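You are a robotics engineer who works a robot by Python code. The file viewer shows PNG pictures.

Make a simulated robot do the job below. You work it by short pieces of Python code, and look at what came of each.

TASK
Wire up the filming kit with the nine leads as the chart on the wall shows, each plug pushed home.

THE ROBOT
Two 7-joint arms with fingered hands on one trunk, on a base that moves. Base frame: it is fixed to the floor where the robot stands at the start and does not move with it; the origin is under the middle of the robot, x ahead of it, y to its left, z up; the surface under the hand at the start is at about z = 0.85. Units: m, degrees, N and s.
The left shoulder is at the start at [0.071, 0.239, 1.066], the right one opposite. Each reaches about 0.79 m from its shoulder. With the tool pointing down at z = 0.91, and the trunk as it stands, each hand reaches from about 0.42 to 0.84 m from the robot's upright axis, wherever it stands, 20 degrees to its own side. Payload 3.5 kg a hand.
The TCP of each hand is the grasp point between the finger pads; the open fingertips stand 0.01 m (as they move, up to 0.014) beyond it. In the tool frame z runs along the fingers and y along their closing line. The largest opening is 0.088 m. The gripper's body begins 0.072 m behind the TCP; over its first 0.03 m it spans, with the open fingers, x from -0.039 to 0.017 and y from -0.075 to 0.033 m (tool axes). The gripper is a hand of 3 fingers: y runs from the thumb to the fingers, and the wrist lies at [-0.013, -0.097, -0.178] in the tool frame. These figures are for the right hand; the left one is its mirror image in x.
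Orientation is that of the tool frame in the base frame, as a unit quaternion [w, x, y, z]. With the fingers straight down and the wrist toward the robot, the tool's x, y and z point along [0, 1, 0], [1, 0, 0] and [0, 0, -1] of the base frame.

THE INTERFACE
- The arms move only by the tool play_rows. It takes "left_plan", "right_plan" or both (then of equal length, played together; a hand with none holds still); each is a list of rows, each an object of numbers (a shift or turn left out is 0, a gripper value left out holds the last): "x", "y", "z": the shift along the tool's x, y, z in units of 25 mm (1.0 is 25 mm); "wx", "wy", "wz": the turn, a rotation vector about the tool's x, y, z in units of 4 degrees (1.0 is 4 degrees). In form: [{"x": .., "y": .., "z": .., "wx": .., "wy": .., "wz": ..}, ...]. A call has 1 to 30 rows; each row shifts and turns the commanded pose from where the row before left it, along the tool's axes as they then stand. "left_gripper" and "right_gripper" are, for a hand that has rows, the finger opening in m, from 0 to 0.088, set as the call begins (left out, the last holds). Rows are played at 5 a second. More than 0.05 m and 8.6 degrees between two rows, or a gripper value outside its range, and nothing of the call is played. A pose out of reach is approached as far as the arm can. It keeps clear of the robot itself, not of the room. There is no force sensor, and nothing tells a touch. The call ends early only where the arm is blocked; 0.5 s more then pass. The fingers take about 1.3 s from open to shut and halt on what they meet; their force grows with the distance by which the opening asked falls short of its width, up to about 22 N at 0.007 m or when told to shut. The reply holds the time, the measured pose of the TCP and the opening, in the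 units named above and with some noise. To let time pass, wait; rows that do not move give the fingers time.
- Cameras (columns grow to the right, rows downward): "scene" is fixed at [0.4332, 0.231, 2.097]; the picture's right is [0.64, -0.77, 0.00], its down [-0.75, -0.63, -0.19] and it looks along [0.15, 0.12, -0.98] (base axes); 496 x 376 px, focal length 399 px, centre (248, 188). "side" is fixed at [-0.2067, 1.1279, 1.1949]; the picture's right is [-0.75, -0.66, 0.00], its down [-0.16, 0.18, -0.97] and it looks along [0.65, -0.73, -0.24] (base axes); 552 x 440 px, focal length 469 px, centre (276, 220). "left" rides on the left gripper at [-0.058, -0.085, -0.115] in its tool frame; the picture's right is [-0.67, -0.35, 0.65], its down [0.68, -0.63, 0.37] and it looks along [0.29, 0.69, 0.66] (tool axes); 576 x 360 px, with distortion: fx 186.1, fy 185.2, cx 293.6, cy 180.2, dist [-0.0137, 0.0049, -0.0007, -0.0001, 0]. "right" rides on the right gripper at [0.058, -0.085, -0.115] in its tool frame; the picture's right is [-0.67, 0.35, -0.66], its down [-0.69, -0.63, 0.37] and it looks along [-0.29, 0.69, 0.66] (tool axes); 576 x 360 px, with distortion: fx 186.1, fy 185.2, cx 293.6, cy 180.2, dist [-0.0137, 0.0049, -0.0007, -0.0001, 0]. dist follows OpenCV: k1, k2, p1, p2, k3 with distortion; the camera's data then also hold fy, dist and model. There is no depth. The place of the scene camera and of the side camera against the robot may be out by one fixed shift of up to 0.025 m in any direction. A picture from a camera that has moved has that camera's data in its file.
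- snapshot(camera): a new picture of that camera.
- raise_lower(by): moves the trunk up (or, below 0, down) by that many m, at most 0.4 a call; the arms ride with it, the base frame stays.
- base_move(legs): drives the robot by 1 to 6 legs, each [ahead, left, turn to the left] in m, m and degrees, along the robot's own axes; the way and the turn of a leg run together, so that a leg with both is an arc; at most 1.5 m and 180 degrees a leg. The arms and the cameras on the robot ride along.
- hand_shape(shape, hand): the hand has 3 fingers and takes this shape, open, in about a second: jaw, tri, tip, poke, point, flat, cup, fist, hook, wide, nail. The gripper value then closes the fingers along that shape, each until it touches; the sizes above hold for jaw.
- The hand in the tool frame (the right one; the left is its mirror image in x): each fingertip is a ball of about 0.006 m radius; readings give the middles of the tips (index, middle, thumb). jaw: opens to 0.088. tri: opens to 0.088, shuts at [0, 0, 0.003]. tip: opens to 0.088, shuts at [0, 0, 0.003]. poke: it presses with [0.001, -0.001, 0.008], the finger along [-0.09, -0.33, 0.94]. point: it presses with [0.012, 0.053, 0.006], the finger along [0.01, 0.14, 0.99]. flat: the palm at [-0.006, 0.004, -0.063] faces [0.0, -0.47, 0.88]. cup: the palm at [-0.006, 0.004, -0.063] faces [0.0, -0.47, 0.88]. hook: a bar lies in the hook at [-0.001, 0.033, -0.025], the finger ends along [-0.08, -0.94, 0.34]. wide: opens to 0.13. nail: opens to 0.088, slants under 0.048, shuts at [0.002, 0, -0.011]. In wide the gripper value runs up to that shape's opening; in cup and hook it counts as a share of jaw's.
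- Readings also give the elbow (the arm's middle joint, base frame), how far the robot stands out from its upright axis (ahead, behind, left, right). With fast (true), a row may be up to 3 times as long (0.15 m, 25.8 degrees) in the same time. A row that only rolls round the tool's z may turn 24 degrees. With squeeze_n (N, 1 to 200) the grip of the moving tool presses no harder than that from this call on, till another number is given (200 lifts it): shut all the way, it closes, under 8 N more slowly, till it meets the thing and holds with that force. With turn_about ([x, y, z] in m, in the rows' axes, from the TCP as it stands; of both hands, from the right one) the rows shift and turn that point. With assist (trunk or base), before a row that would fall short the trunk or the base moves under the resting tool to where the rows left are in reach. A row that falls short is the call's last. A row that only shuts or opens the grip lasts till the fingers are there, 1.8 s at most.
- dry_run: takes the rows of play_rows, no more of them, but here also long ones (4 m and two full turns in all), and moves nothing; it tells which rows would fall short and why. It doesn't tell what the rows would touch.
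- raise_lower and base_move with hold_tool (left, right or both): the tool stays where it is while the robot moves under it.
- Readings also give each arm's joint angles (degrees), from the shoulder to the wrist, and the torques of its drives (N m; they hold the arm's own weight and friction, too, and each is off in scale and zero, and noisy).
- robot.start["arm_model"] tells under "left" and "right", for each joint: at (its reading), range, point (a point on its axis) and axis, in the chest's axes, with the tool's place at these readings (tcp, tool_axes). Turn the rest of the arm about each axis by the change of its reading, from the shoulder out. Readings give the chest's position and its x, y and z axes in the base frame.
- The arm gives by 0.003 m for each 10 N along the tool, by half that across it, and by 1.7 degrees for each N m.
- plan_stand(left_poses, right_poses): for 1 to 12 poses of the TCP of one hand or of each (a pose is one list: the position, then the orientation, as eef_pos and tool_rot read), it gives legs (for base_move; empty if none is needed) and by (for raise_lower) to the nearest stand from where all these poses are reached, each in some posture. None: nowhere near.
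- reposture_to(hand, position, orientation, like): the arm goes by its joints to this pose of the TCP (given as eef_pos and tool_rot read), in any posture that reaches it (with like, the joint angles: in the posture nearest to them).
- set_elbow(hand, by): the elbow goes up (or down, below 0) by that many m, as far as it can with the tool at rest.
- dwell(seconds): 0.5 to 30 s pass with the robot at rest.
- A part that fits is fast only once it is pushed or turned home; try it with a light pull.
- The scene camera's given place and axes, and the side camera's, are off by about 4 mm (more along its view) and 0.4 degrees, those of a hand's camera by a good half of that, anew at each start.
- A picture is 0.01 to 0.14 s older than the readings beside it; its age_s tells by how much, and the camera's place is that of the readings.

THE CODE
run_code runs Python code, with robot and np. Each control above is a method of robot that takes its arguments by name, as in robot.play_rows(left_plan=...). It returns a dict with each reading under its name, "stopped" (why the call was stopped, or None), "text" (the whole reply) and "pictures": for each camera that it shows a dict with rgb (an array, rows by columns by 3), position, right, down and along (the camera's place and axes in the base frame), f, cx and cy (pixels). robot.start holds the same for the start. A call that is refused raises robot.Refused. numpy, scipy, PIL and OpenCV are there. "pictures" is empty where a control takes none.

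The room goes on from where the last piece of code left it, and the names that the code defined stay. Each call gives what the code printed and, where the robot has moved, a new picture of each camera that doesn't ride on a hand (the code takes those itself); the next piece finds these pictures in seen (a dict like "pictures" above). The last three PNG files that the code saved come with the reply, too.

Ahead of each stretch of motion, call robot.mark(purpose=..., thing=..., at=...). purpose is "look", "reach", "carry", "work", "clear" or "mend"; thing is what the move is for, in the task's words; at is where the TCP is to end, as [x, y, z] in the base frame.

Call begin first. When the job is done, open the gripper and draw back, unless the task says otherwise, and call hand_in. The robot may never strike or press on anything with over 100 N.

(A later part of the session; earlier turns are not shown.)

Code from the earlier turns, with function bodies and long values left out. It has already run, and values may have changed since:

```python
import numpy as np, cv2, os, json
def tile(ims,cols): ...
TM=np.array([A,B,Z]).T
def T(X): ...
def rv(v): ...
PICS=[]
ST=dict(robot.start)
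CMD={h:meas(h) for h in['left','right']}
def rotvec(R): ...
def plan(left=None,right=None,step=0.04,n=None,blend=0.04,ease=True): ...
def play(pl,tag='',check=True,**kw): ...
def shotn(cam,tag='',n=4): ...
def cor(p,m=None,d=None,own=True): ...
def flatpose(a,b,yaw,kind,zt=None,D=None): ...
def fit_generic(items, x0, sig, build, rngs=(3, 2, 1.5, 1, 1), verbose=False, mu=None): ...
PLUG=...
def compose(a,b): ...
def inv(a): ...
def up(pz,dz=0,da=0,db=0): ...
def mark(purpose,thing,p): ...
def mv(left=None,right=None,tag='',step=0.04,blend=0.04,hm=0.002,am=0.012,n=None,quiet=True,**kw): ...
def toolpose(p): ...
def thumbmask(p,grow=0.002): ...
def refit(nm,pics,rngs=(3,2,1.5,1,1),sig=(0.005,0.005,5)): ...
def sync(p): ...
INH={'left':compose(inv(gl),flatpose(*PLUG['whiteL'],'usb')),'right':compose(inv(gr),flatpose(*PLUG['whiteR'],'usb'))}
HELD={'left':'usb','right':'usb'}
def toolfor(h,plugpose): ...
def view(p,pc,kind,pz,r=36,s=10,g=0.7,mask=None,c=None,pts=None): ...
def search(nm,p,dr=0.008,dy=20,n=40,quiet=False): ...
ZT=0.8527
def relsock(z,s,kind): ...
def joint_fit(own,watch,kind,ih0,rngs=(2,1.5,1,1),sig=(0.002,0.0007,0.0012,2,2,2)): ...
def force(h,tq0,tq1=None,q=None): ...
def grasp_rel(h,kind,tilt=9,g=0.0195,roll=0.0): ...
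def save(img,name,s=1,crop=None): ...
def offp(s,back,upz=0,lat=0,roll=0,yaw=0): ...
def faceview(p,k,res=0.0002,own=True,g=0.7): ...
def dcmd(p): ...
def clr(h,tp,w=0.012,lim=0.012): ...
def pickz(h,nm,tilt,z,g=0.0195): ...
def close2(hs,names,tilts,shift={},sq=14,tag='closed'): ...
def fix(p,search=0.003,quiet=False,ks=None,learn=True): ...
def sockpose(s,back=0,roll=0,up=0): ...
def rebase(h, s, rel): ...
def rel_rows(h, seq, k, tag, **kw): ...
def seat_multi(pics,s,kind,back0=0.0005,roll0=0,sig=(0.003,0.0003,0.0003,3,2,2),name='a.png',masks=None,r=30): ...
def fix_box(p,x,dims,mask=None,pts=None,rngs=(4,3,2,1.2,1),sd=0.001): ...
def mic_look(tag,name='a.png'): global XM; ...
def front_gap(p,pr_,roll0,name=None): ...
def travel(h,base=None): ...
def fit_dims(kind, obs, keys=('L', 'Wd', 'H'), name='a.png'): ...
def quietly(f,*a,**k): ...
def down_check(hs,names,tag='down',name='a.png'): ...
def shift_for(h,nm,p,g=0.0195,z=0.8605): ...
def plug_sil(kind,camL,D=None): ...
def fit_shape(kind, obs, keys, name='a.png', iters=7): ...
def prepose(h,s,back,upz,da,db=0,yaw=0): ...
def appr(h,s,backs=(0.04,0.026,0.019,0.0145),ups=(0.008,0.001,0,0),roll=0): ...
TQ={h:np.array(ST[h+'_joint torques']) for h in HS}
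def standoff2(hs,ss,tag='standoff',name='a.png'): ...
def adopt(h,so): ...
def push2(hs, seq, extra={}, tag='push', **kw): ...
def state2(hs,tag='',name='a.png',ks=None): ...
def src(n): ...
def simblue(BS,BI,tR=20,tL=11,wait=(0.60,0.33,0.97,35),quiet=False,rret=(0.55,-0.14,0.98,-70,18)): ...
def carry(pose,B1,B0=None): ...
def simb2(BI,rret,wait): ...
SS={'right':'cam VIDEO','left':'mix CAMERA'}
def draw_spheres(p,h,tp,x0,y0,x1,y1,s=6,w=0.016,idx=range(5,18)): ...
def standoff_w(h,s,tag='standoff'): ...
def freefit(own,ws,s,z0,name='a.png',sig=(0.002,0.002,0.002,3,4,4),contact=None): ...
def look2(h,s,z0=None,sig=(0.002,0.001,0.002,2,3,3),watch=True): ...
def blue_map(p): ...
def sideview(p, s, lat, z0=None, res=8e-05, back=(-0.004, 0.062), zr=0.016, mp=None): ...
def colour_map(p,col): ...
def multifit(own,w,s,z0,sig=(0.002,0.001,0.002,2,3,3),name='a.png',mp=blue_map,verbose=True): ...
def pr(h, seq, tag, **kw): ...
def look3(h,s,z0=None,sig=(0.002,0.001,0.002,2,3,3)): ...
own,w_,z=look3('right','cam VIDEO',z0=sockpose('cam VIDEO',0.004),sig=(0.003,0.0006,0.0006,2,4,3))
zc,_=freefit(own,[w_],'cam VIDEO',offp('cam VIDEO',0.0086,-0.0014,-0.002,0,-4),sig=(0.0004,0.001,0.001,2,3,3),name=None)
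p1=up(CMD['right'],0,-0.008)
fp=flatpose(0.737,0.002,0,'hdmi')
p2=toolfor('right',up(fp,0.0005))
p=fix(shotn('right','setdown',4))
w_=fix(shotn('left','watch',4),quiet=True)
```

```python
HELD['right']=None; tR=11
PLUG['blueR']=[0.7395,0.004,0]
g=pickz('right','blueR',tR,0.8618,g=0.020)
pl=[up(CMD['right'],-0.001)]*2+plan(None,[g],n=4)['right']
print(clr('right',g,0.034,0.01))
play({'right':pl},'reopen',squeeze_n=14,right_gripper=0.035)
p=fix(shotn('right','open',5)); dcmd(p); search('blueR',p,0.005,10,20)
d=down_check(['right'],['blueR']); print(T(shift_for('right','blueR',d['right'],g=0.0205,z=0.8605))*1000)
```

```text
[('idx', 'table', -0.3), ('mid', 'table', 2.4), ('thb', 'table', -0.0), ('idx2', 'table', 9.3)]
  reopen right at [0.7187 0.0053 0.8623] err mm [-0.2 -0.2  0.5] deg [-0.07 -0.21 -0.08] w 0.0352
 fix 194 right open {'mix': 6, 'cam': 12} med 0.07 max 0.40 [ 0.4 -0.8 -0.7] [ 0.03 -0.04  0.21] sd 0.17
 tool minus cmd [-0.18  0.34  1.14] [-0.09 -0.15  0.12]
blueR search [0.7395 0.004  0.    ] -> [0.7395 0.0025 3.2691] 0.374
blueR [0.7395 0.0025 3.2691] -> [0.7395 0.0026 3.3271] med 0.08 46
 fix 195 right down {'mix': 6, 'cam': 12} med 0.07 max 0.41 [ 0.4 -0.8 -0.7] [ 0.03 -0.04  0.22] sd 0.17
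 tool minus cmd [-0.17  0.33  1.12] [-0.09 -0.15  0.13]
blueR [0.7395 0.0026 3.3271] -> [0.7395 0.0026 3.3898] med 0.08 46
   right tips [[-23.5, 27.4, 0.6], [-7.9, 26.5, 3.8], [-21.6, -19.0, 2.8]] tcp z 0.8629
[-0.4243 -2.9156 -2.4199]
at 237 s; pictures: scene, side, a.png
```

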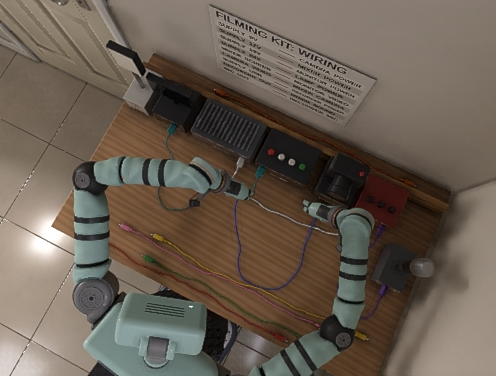

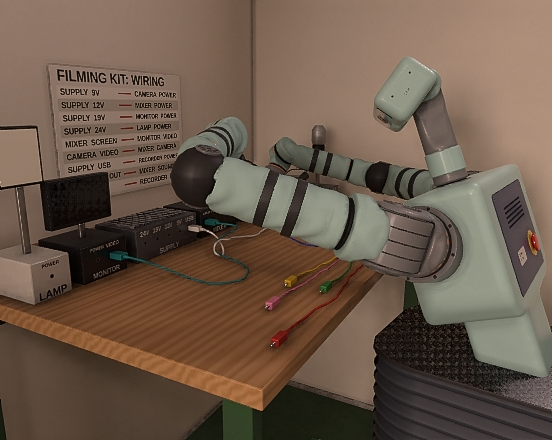

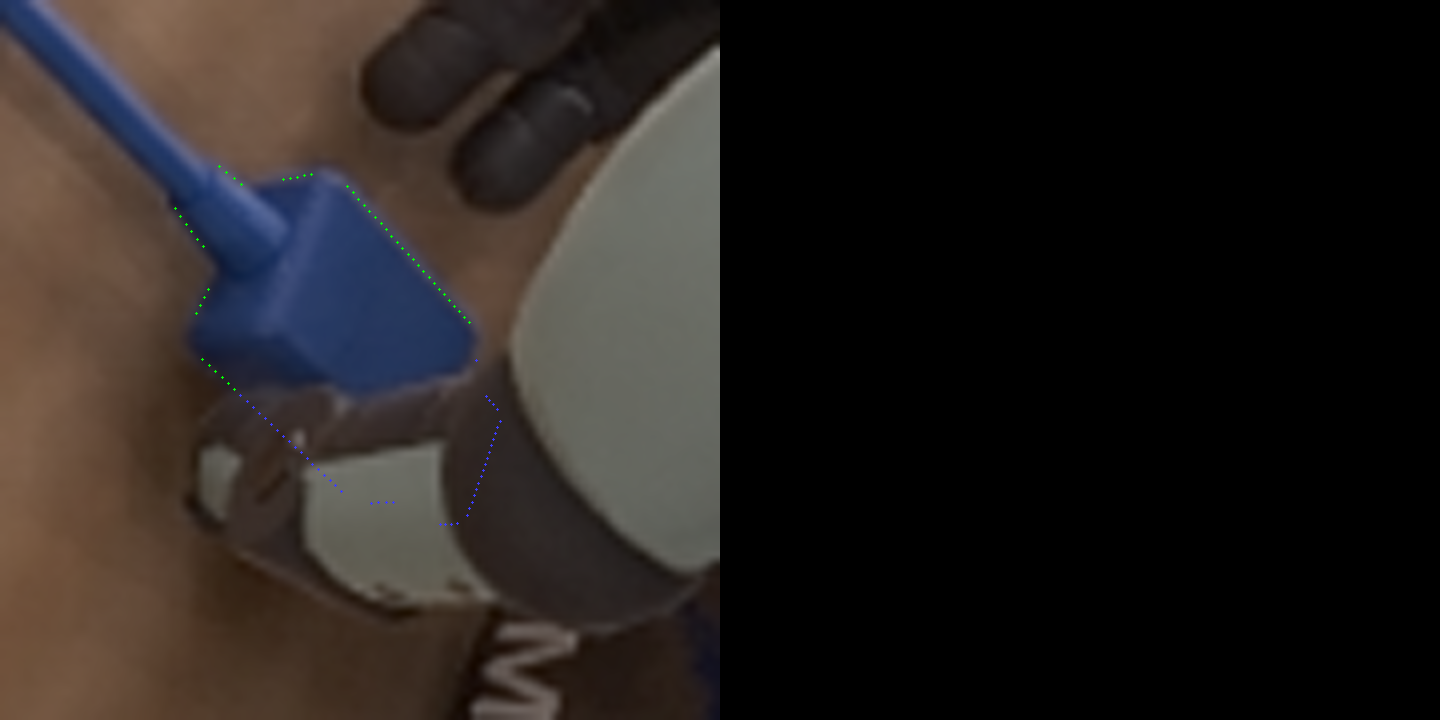

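```python
sync(d['right']); tR=10
g=pickz('right','blueR',tR,0.8606,g=0.020)
print(np.round(T(g[0]-CMD['right'][0])*1000,1))
play({'right':[g]*2},'centre')
p=fix(shotn('right','down',5),quiet=True); dcmd(p); refit('blueR',[p]); print(T(shift_for('right','blueR',p,g=0.020,z=0.8606))*1000)
tp=toolpose(p); fp=flatpose(*PLUG['blueR'],'hdmi'); print('tips',np.round([(tp[0]+tp[1]@np.array(t)-fp[0])@fp[1]*1000 for t in ST['right_fingertips']],1).tolist())
c=close2(['right'],['blueR'],[tR],{'right':shift_for('right','blueR',p,g=0.020,z=0.8606)*0.7},sq=14)
print(ST['right_fingertips'], np.round(rotvec(inv(grasp_rel('right','hdmi',tR))[1].T@INH['right'][1]),1))
w_=fix(shotn('left','watch',8),quiet=True)
ih,zo,zw,ms=joint_fit(c['right'],[w_],'hdmi',INH['right'],(2,1.5,1,1)); print('z over table',(zo[0][2]-ZT)*1000,np.round(rotvec(TM.T@zo[1]),1))
ihl,zol,_,msl=joint_fit(w_,[],'hdmi',INH['left'],(3,2,1.5,1,1))
save(tile([view(w_,cor(w_),'hdmi',zw,22,16,mask=ms[1]),view(w_,cor(w_),'hdmi',zol,44,8,mask=msl[0])],2),'a.png')
```

```text
[ 0.1 -3.  -2.3]
  centre right at [0.7184 0.0031 0.8614] err mm [-0.5  0.2  0.8] deg [ 0.03  0.02 -0.22] w 0.0358
 tool minus cmd [ 0.26 -0.02  0.79] [ 0.21 -0.08 -0.15]
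blueR [0.7395 0.0026 3.3898] -> [0.7394 0.0027 3.4014] med 0.12 53
[-0.2233 -0.7299 -0.7918]
tips [[-24.1, 24.7, -0.4], [-8.9, 24.0, 2.1], [-20.2, -22.2, 1.1]]
  close right at [0.717 0.004 0.861] err mm [-1.7  1.6  1. ] deg [ 0.03  0.02 -0.22] w 0.0183
 joint right in hand [-0.019   0.      0.0043] rot [ 0.7 -0.2  2.5] cams differ [0. 0. 0.] med 0.14 46 sd [0.4  0.54 0.66] [1.6 1.3 1. ] tips [[-23.0, 14.0, -3.9], [-9.2, 15.7, -0.8], [-19.9, -14.7, -0.9]]
  plug z over table 8.0, tool-cmd [-0.1  0.6  1.5]
[[0.0049, 0.0131, 0.0039], [-0.0092, 0.0153, 0.0032], [0.0002, -0.0155, 0.0021]] [ 0.7 -0.2  2.5]
 joint right in hand [-0.0192  0.001   0.0049] rot [-0.3 -0.2  0.6] cams differ [-0.1  0.3 -0.5] med 0.18 73 sd [0.23 0.39 0.48] [1.6 0.8 0.6] tips [[-23.2, 13.4, -3.0], [-9.3, 14.9, -0.0], [-20.4, -15.4, -0.3]]
z over table 7.321578451385258 [ 0.6 -0.5  6.3]
 joint left in hand [ 0.0194 -0.0013  0.0072] rot [-0.4  0.4  0.3] cams differ [0. 0. 0.] med 0.19 46 sd [0.41 0.55 0.66] [1.6 1.3 1. ] tips [[-25.3, -13.4, -1.1], [-10.9, -12.8, 0.6], [-20.2, 14.9, 1.1]]
at 239 s; pictures: scene, side, b.png, a.png
```

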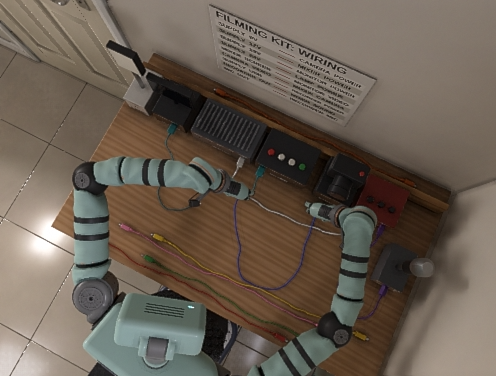

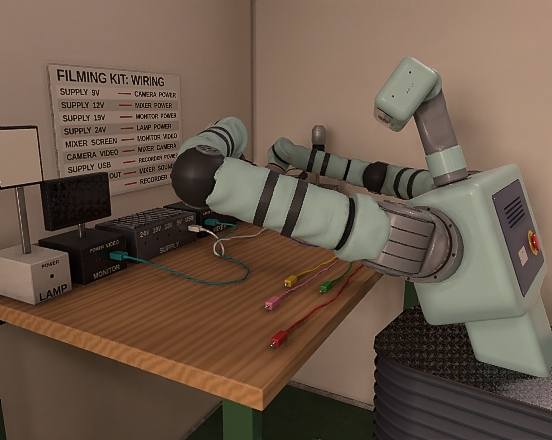

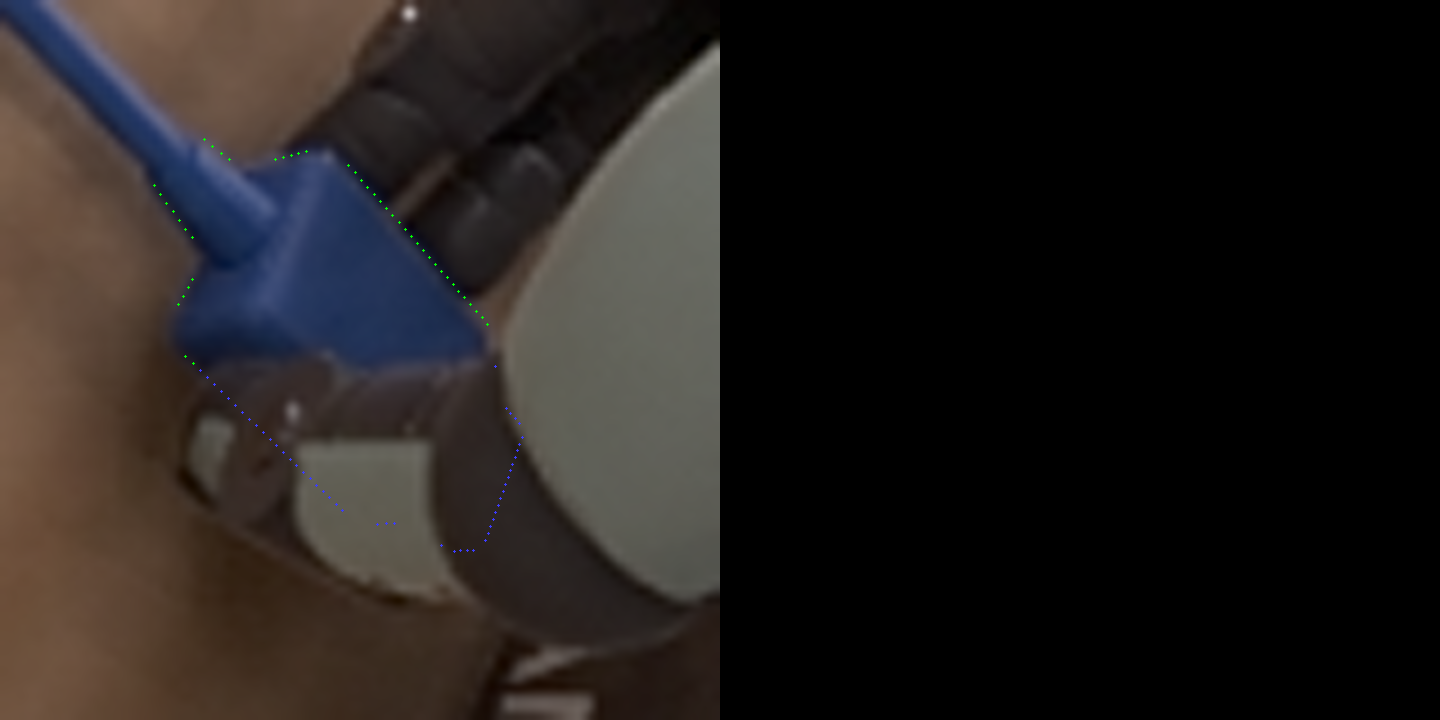

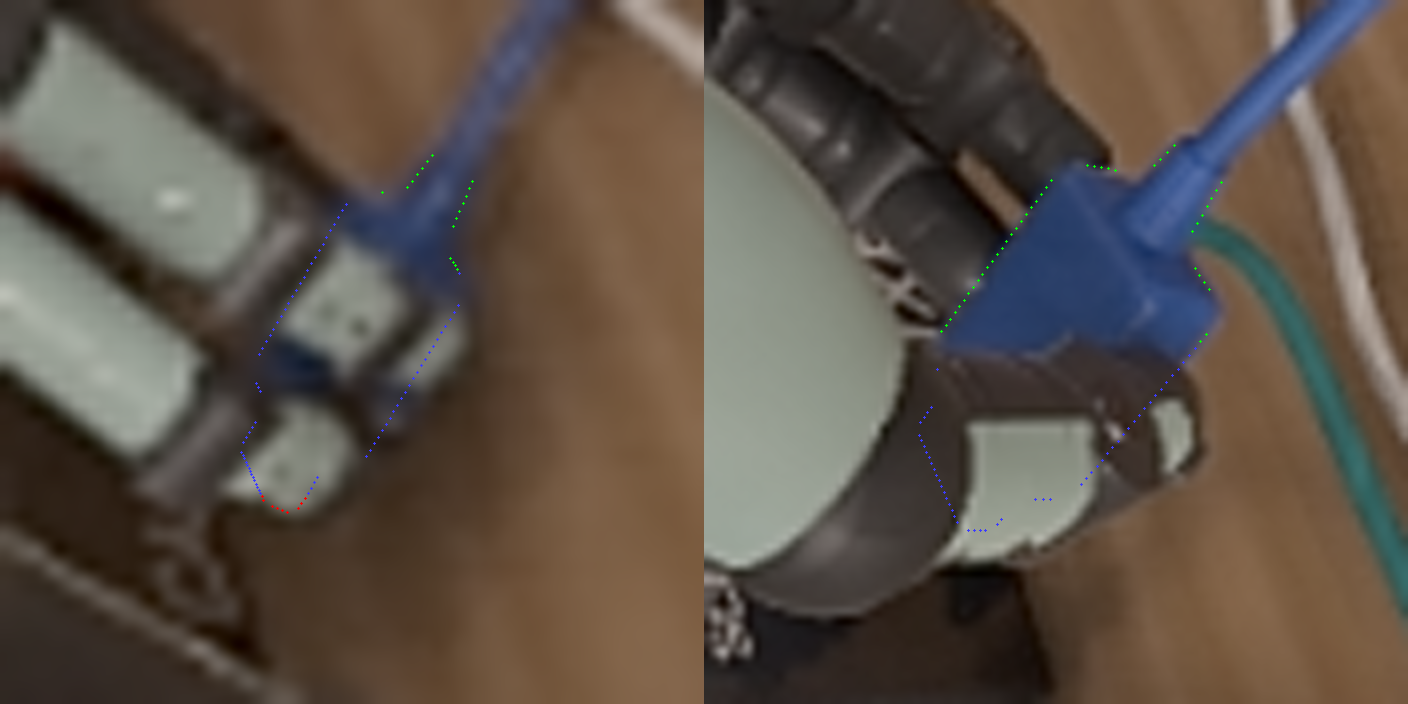

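```python
def free6(p,z0,kind,sig=(0.003,0.003,0.003,4,4,4)):
    m=thumbmask(p,0.001); b=lambda x,key:(kind,z0[0]+z0[1]@x[:3],z0[1]@rv(x[3:6]),None)
    x,sd,med,n=fit_generic([(p,cor(p),0,m)],np.zeros(6),list(sig),b,(2,1.5,1,1)); z=b(x,0)[1:3]
    print(p['id'],p['tag'],'shift',np.round(x[:3]*1000,1),np.round(x[3:],1),'sd',np.round(sd[:3]*1000,1),np.round(sd[3:],1),'med %.2f'%med,n); return z
print([(p['id'],p['cam'],p['tag']) for p in PICS[192:]])
free6(PICS[196],flatpose(0.7394,0.0027,3.4,'hdmi'),'hdmi'); free6(PICS[195],flatpose(0.7395,0.0026,3.39,'hdmi'),'hdmi'); free6(PICS[172],flatpose(0.737,0.003,-5.79,'hdmi'),'hdmi'); free6(PICS[163],flatpose(0.4817,-0.0868,-90.22,'hdmi'),'hdmi'); free6(PICS[158],flatpose(0.4885,0.3918,89.98,'hdmi'),'hdmi')
free6(PICS[197],flatpose(0.7394,0.0027,3.4,'hdmi'),'hdmi')
p=PICS[197]; fp=flatpose(0.7394,0.0027,3.4,'hdmi')
save(tile([view(PICS[196],cor(PICS[196]),'hdmi',fp,36,10),view(p,cor(p),'hdmi',fp,36,10),view(w_,cor(w_),'hdmi',fp,18,20)],3),'a.png')
```

```text
[(192, 'right', 'setdown'), (193, 'left', 'watch'), (194, 'right', 'open'), (195, 'right', 'down'), (196, 'right', 'down'), (197, 'right', 'closed'), (198, 'left', 'watch')]
196 down shift [-1.1 -1.   1. ] [1.1 2.4 1.3] sd [0.7 1.1 1.4] [2.5 1.9 1.5] med 0.12 55
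195 down shift [-0.8 -1.   1. ] [ 0.2  0.3 -0.2] sd [0.8 1.1 1.5] [2.6 2.  1.5] med 0.08 49
172 down shift [-1.7 -1.4  1.1] [0.6 3.1 2.2] sd [0.8 1.4 1.5] [2.2 1.7 1.6] med 0.09 58
163 down shift [ 0.1 -0.2  0. ] [ 2.7 -0.4 -0.7] sd [0.8 0.9 1. ] [2.2 1.1 0.9] med 0.06 58
158 down shift [ 0.6 -0.1 -0.3] [-2.8 -1.3  1.2] sd [0.7 1.1 1.4] [2.6 1.9 1.5] med 0.11 57
197 closed shift [-1.7  1.5  2.6] [0.1 0.5 3.2] sd [0.9 1.4 1.6] [2.6 2.  1.5] med 0.11 45
at 239 s; pictures: none, as the robot has not moved
```

```python
INH['right']=ih
def ppose(h,b,l,u,y,pt):
    p,R=offp(SS[h],b/1000,u/1000,l/1000,0,y); return toolfor(h,(p,R@rv([0,pt,0])))
for b in(11,8.6,6,4,2,0,-2):
    print(b,[(pt,y,min([c[2] for c in clr('right',ppose('right',b,0,0,y,pt),0.016,0.03) if c[1]=='lens'])) for pt,y in((0,0),(-2,0),(-2,-2),(-4,-2),(-6,-2),(-7,-3))])
```

```text
11 [(0, 0, 2.4), (-2, 0, 6.1), (-2, -2, 7.5), (-4, -2, 11.3), (-6, -2, 15.1), (-7, -3, 17.7)]
8.6 [(0, 0, 0.2), (-2, 0, 3.8), (-2, -2, 5.2), (-4, -2, 9.0), (-6, -2, 12.7), (-7, -3, 15.4)]
6 [(0, 0, -2.2), (-2, 0, 1.4), (-2, -2, 2.7), (-4, -2, 6.5), (-6, -2, 10.2), (-7, -3, 12.8)]
4 [(0, 0, -4.1), (-2, 0, -0.5), (-2, -2, 0.8), (-4, -2, 4.5), (-6, -2, 8.2), (-7, -3, 10.8)]
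2 [(0, 0, -5.9), (-2, 0, -2.3), (-2, -2, -1.0), (-4, -2, 2.6), (-6, -2, 6.3), (-7, -3, 8.9)]
0 [(0, 0, -7.6), (-2, 0, -4.2), (-2, -2, -2.9), (-4, -2, 0.7), (-6, -2, 4.4), (-7, -3, 6.9)]
-2 [(0, 0, -9.4), (-2, 0, -6.0), (-2, -2, -4.8), (-4, -2, -1.2), (-6, -2, 2.4), (-7, -3, 5.0)]
at 239 s; pictures: none, as the robot has not moved
```

```python
mark('carry','blue lead to CAMERA VIDEO',ppose('right',0,0,0,0,0)[0])
mv(None,[ppose('right',23,0,-14,2,-1),ppose('right',19,0,-1.5,0,-2),ppose('right',12.2,0,-0.3,-1,-2)],'appr',step=0.012,blend=0.008,hm=-0.01,am=0.003)
TQ['right']=np.array(ST['right_joint torques'])
own,w_,z=look3('right','cam VIDEO')
save(np.vstack([np.hstack([sideview(q,'cam VIDEO',0.0095,res=0.0001),sideview(q,'cam VIDEO',0.0095,res=0.0001,mp=blue_map(q))]) for q in(PICS[175],w_)]),'b.png')
```

```text
appr right at [0.7299 0.002  0.8922] err mm [-0.9 -0.7 -0.2] deg [-0.1  -0.06 -0.2 ] w 0.0165
 fix 199 right look {'mix': 11, 'cam': 7} med 0.08 max 0.29 [ 0.2 -0.6 -0.6] [-0.05  0.01  0.07] sd 0.23
 tool minus cmd [ 0.35 -0.16  0.01] [-0.01 -0.07 -0.02]
  force [0. 0. 0.] w 0.0165
  t -2.0 colour 0.571 own 0.370 watch 0.310 in socket frame: face [-12.7  -0.6  -0.1] tip [-4.1 -0.6  0.3] mm, turn(roll,pitch,yaw) [-0.9 -2.4 -0.1]
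  t 0.0 colour 0.571 own 0.370 watch 0.310 in socket frame: face [-12.7  -0.6  -0.1] tip [-4.1 -0.6  0.3] mm, turn(roll,pitch,yaw) [-0.9 -2.4 -0.1]
  t 1.5 colour 0.546 own 0.368 watch 0.310 in socket frame: face [-12.6  -0.2  -0.6] tip [-4.  -0.1 -0.3] mm, turn(roll,pitch,yaw) [-1.4 -1.6  0.6]
  t 3.0 colour 0.541 own 0.368 watch 0.314 in socket frame: face [-12.5  -0.   -0.7] tip [-3.9  0.1 -0.5] mm, turn(roll,pitch,yaw) [-1.5 -1.5  0.7]
  t 4.5 colour 0.540 own 0.368 watch 0.315 in socket frame: face [-12.5   0.   -0.8] tip [-3.9  0.1 -0.6] mm, turn(roll,pitch,yaw) [-1.4 -1.4  0.8]
 in socket frame: face [-12.7  -0.6  -0.1] tip [-4.1 -0.6  0.3] mm, turn(roll,pitch,yaw) [-0.9 -2.4 -0.1]
  tips [[-23.7, 12.8, -2.1], [-8.2, 14.0, 0.3], [-19.6, -14.7, -0.1]]
at 240 s; pictures: scene, side, a.png, b.png
```

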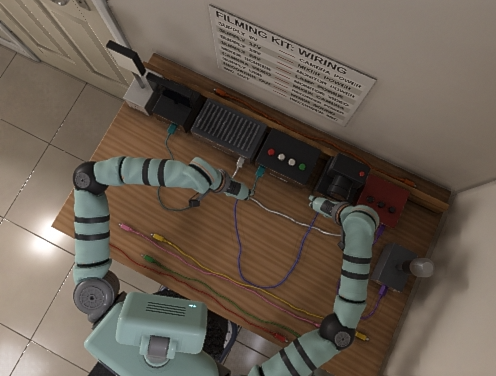

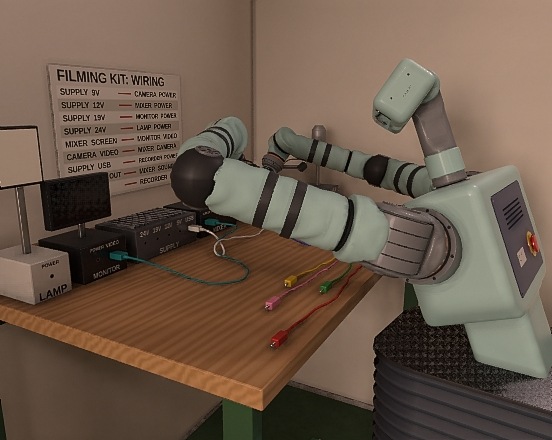

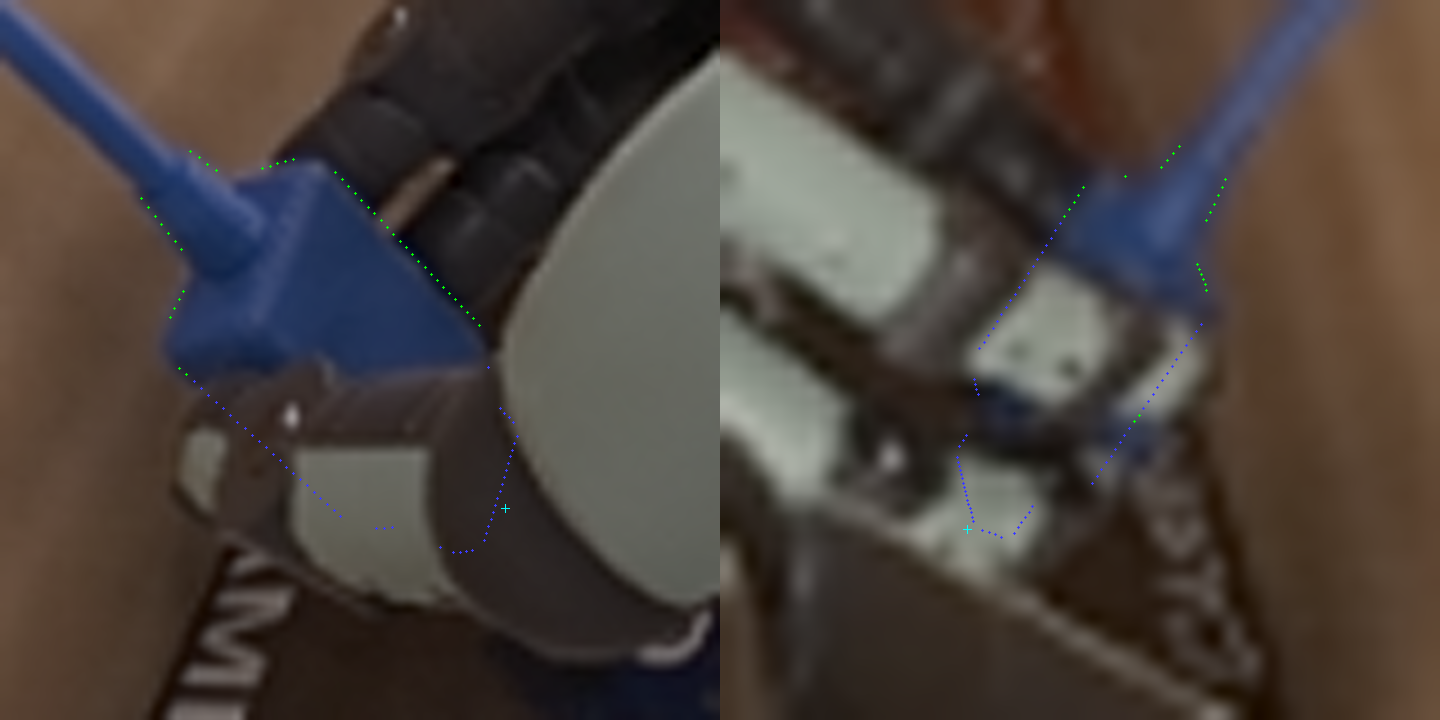

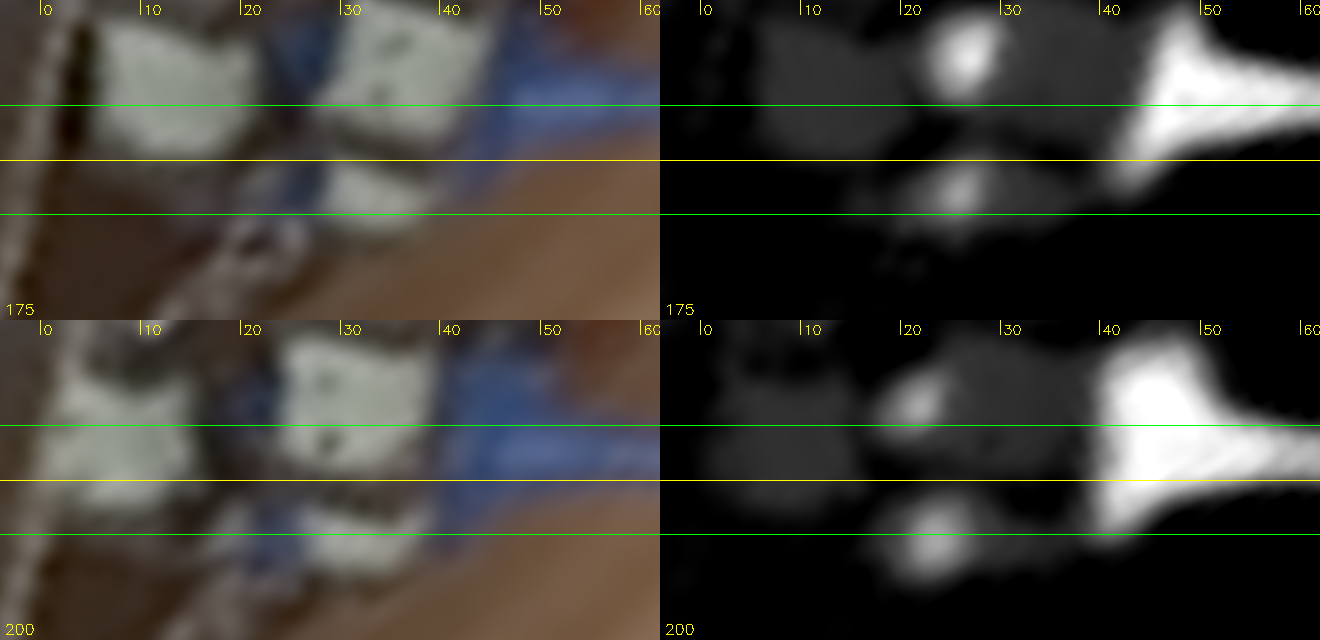

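```python
mark('work','blue lead: push the plug home in CAMERA VIDEO',ppose('right',0,0,0,0,0)[0])
pr('right',[(10.6,0.1,0,-1.2,-2.2),(9.2,0.1,0,-1.4,-2.4),(8.0,0.1,0,-1.6,-2.6),(6.8,0.1,-0.1,-1.8,-2.8),(5.6,0.1,-0.2,-2,-3)],'feed')
own,w_,z=look3('right','cam VIDEO',z0=None,sig=(0.003,0.001,0.0015,2,3,3))
```

```text
feed right at [0.7343 0.0035 0.8912] err mm [-3.1  0.3 -1. ] deg [ 0.23  0.08 -0.08] w 0.0169
 fix 201 right look {'mix': 16, 'cam': 7} med 0.10 max 0.58 [ 0.2 -0.2 -0. ] [ 0.   -0.03  0.19] sd 0.22
 tool minus cmd [-2.04 -0.1  -0.39] [ 0.09  0.03 -0.02]
  force [ 5.1 -0.3 -0.4] w 0.0169
  t -2.0 colour 0.685 own 0.370 watch 0.314 in socket frame: face [-9.7 -0.2 -0.9] tip [-1.2 -0.5 -0.4] mm, turn(roll,pitch,yaw) [-0.  -3.2 -1.9]
  t 0.0 colour 0.685 own 0.370 watch 0.314 in socket frame: face [-9.8 -0.2 -0.9] tip [-1.2 -0.5 -0.4] mm, turn(roll,pitch,yaw) [-0.1 -3.1 -1.8]
  t 1.5 colour 0.612 own 0.371 watch 0.313 in socket frame: face [-9.8  0.2 -1.4] tip [-1.2  0.1 -1. ] mm, turn(roll,pitch,yaw) [-0.5 -2.3 -1.1]
  t 3.0 colour 0.558 own 0.370 watch 0.313 in socket frame: face [-9.7  0.6 -1.8] tip [-1.1  0.5 -1.6] mm, turn(roll,pitch,yaw) [-0.7 -1.6 -0.5]
  t 4.5 colour 0.521 own 0.370 watch 0.317 in socket frame: face [-9.6  0.7 -2. ] tip [-1.   0.7 -1.7] mm, turn(roll,pitch,yaw) [-0.8 -1.4 -0.4]
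 in socket frame: face [-9.7 -0.2 -0.9] tip [-1.2 -0.5 -0.4] mm, turn(roll,pitch,yaw) [-0.  -3.2 -1.9]
  tips [[-22.5, 12.3, -2.0], [-7.2, 14.1, 1.4], [-20.2, -15.3, -0.1]]
at 242 s; pictures: scene, side, a.png
```

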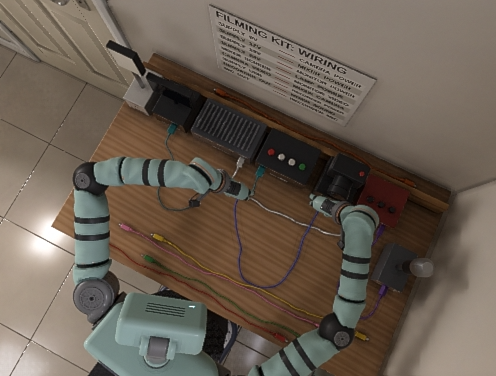

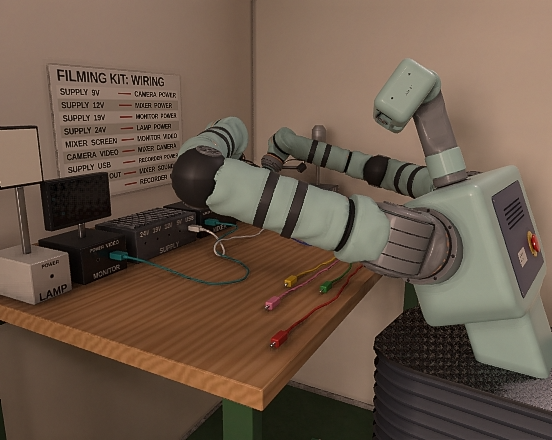

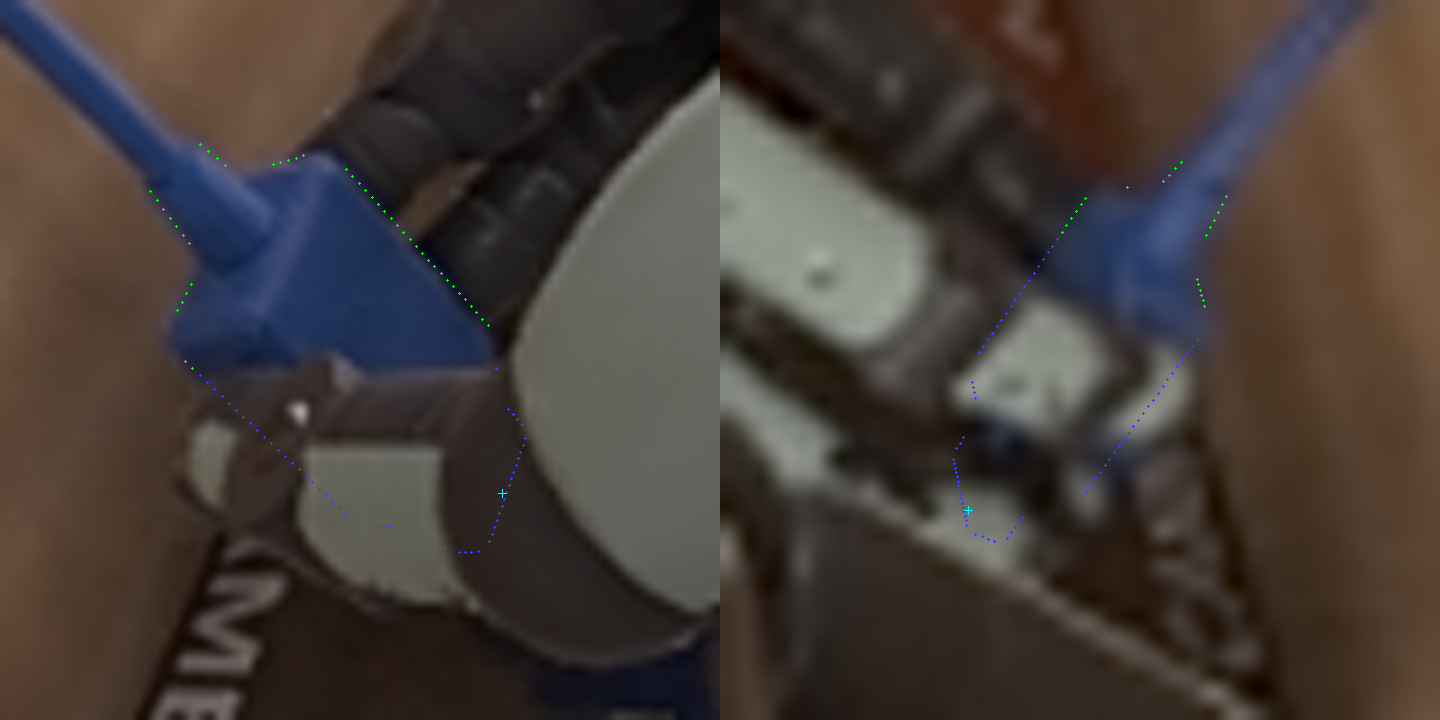

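```python
for ws in([],[w_]):
    zz,rel=freefit(own,ws,'cam VIDEO',offp('cam VIDEO',0.0088,-0.001,0,0,-1.5),sig=(0.0001,0.003,0.003,2,3,3),name='a.png')
save(np.vstack([np.hstack([sideview(q,'cam VIDEO',0.0095,res=0.0001),sideview(q,'cam VIDEO',0.0095,res=0.0001,mp=blue_map(q))]) for q in(PICS[189],PICS[191],w_)]),'b.png')
save(np.hstack([faceview(own,'cam',0.00015),faceview(w_,'cam',0.00015)]),'c.png')
```

```text
in socket frame: face [-8.8  1.5 -2.9] tip [-0.2  1.5 -2.7] mm, turn(roll,pitch,yaw) [ 1.2 -1.4 -0.3]
  med 0.15 n 46 sd [0.1  0.48 0.59] [1.6 1.5 1.1] cams differ [0. 0. 0.] tips [[-23.0, 11.2, -0.8], [-7.8, 12.6, 3.0], [-21.5, -16.5, 1.7]]
 in socket frame: face [-8.8  1.9 -3.4] tip [-0.2  2.  -3.4] mm, turn(roll,pitch,yaw) [0.7 0.  0.9]
  med 0.17 n 71 sd [0.1  0.35 0.42] [1.5 0.9 0.7] cams differ [-0.2 -0.1 -0.1] tips [[-22.7, 11.3, -0.8], [-7.6, 12.3, 3.4], [-21.9, -16.4, 1.5]]
at 242 s; pictures: a.png, b.png, c.png
```

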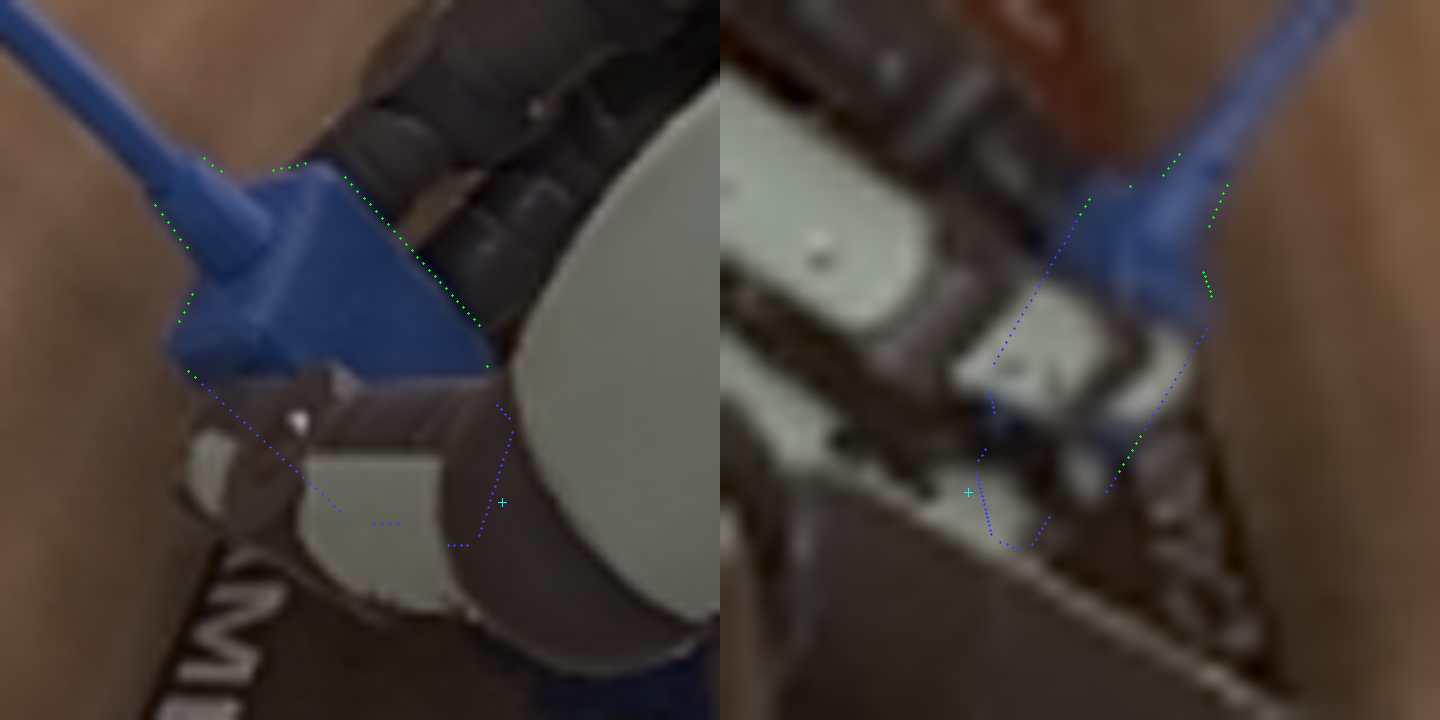

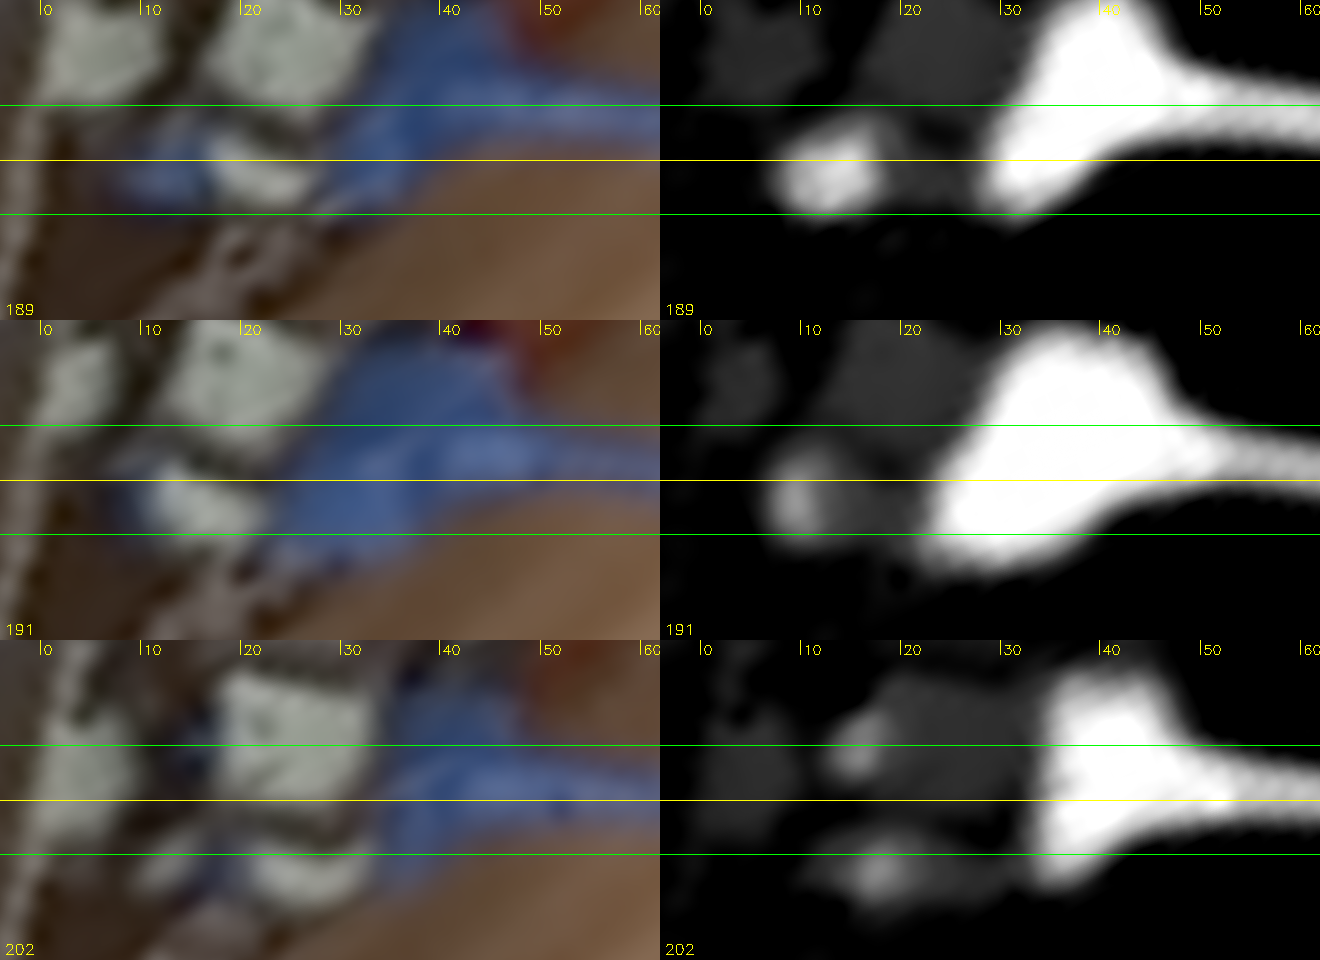

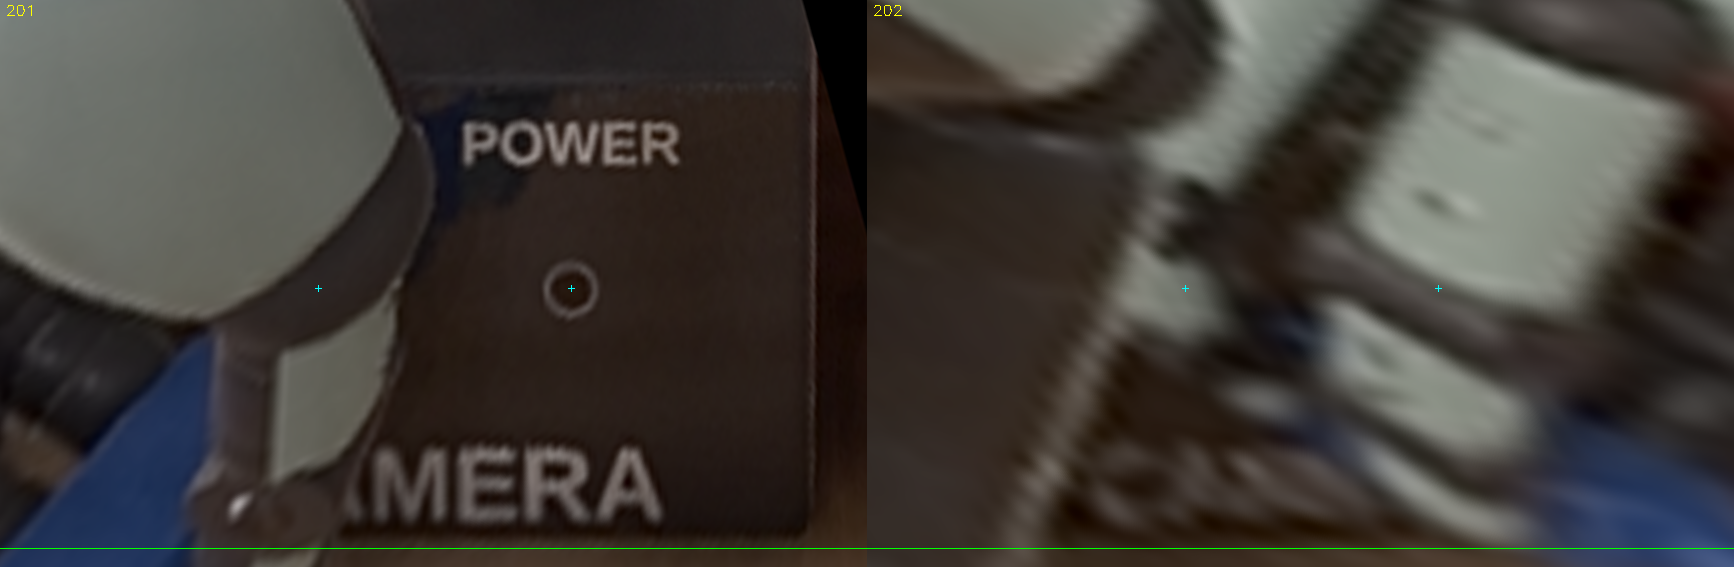

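```python
pr('right',[(8.8,0.1,-0.1,-2,-3),(10.4,-0.6,1.0,-2,-2.8),(10.5,-1.2,2.1,-2,-2.6),(9.7,-1.3,2.2,-2,-2.6),(8.4,-1.3,2.2,-2,-2.6),(7.0,-1.3,2.1,-2,-2.8),(5.6,-1.3,2.0,-2,-3)],'refeed')
own=fix(shotn('right','look',8),learn=False); dcmd(own); print(force('right',TQ['right']),ST['right_width']); w_=fix(shotn('left','watch',8),quiet=True)
INH2=compose(inv(toolpose(PICS[201])),zz)
z0=compose(toolpose(own),INH2); relsock(z0,'cam VIDEO','hdmi')
for ws in([],[w_]): z,rel=freefit(own,ws,'cam VIDEO',z0,sig=(0.002,0.0007,0.001,2,3,3),name='a.png')
save(np.vstack([np.hstack([sideview(q,'cam VIDEO',0.0095,res=0.0001),sideview(q,'cam VIDEO',0.0095,res=0.0001,mp=blue_map(q))]) for q in(PICS[202],w_)]),'b.png')
```

```text
refeed right at [0.7367 0.0029 0.8941] err mm [-0.7  1.1 -0.3] deg [0.13 0.21 0.02] w 0.0166
 fix 203 right look {'mix': 17, 'cam': 6} med 0.08 max 0.38 [ 0.6 -0.1  0.2] [-0.03 -0.02  0.15] sd 0.22
 tool minus cmd [-0.55  0.55  0.13] [0.07 0.18 0.06]
[ 2.9 -1.2  0. ] 0.0166
 in socket frame: face [-7.3  1.2 -0.7] tip [ 1.3  1.3 -0.8] mm, turn(roll,pitch,yaw) [0.7 0.2 1. ]
 in socket frame: face [-7.1  1.1 -0.4] tip [ 1.5  1.1 -0.5] mm, turn(roll,pitch,yaw) [2.  0.7 0.1]
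  med 0.11 n 45 sd [0.57 0.49 0.58] [1.6 1.4 0.9] cams differ [0. 0. 0.] tips [[-22.0, 12.1, -2.9], [-7.0, 11.9, 1.8], [-20.5, -16.0, 1.1]]
 in socket frame: face [-7.2  1.  -0.2] tip [ 1.4  1.  -0.2] mm, turn(roll,pitch,yaw) [ 0.8  0.1 -0.2]
  med 0.16 n 68 sd [0.29 0.38 0.47] [1.4 0.9 0.7] cams differ [-0.2 -0.  -0.1] tips [[-22.0, 12.2, -2.6], [-7.0, 11.9, 1.9], [-20.3, -16.0, 0.8]]
at 244 s; pictures: scene, side, a.png, b.png
```

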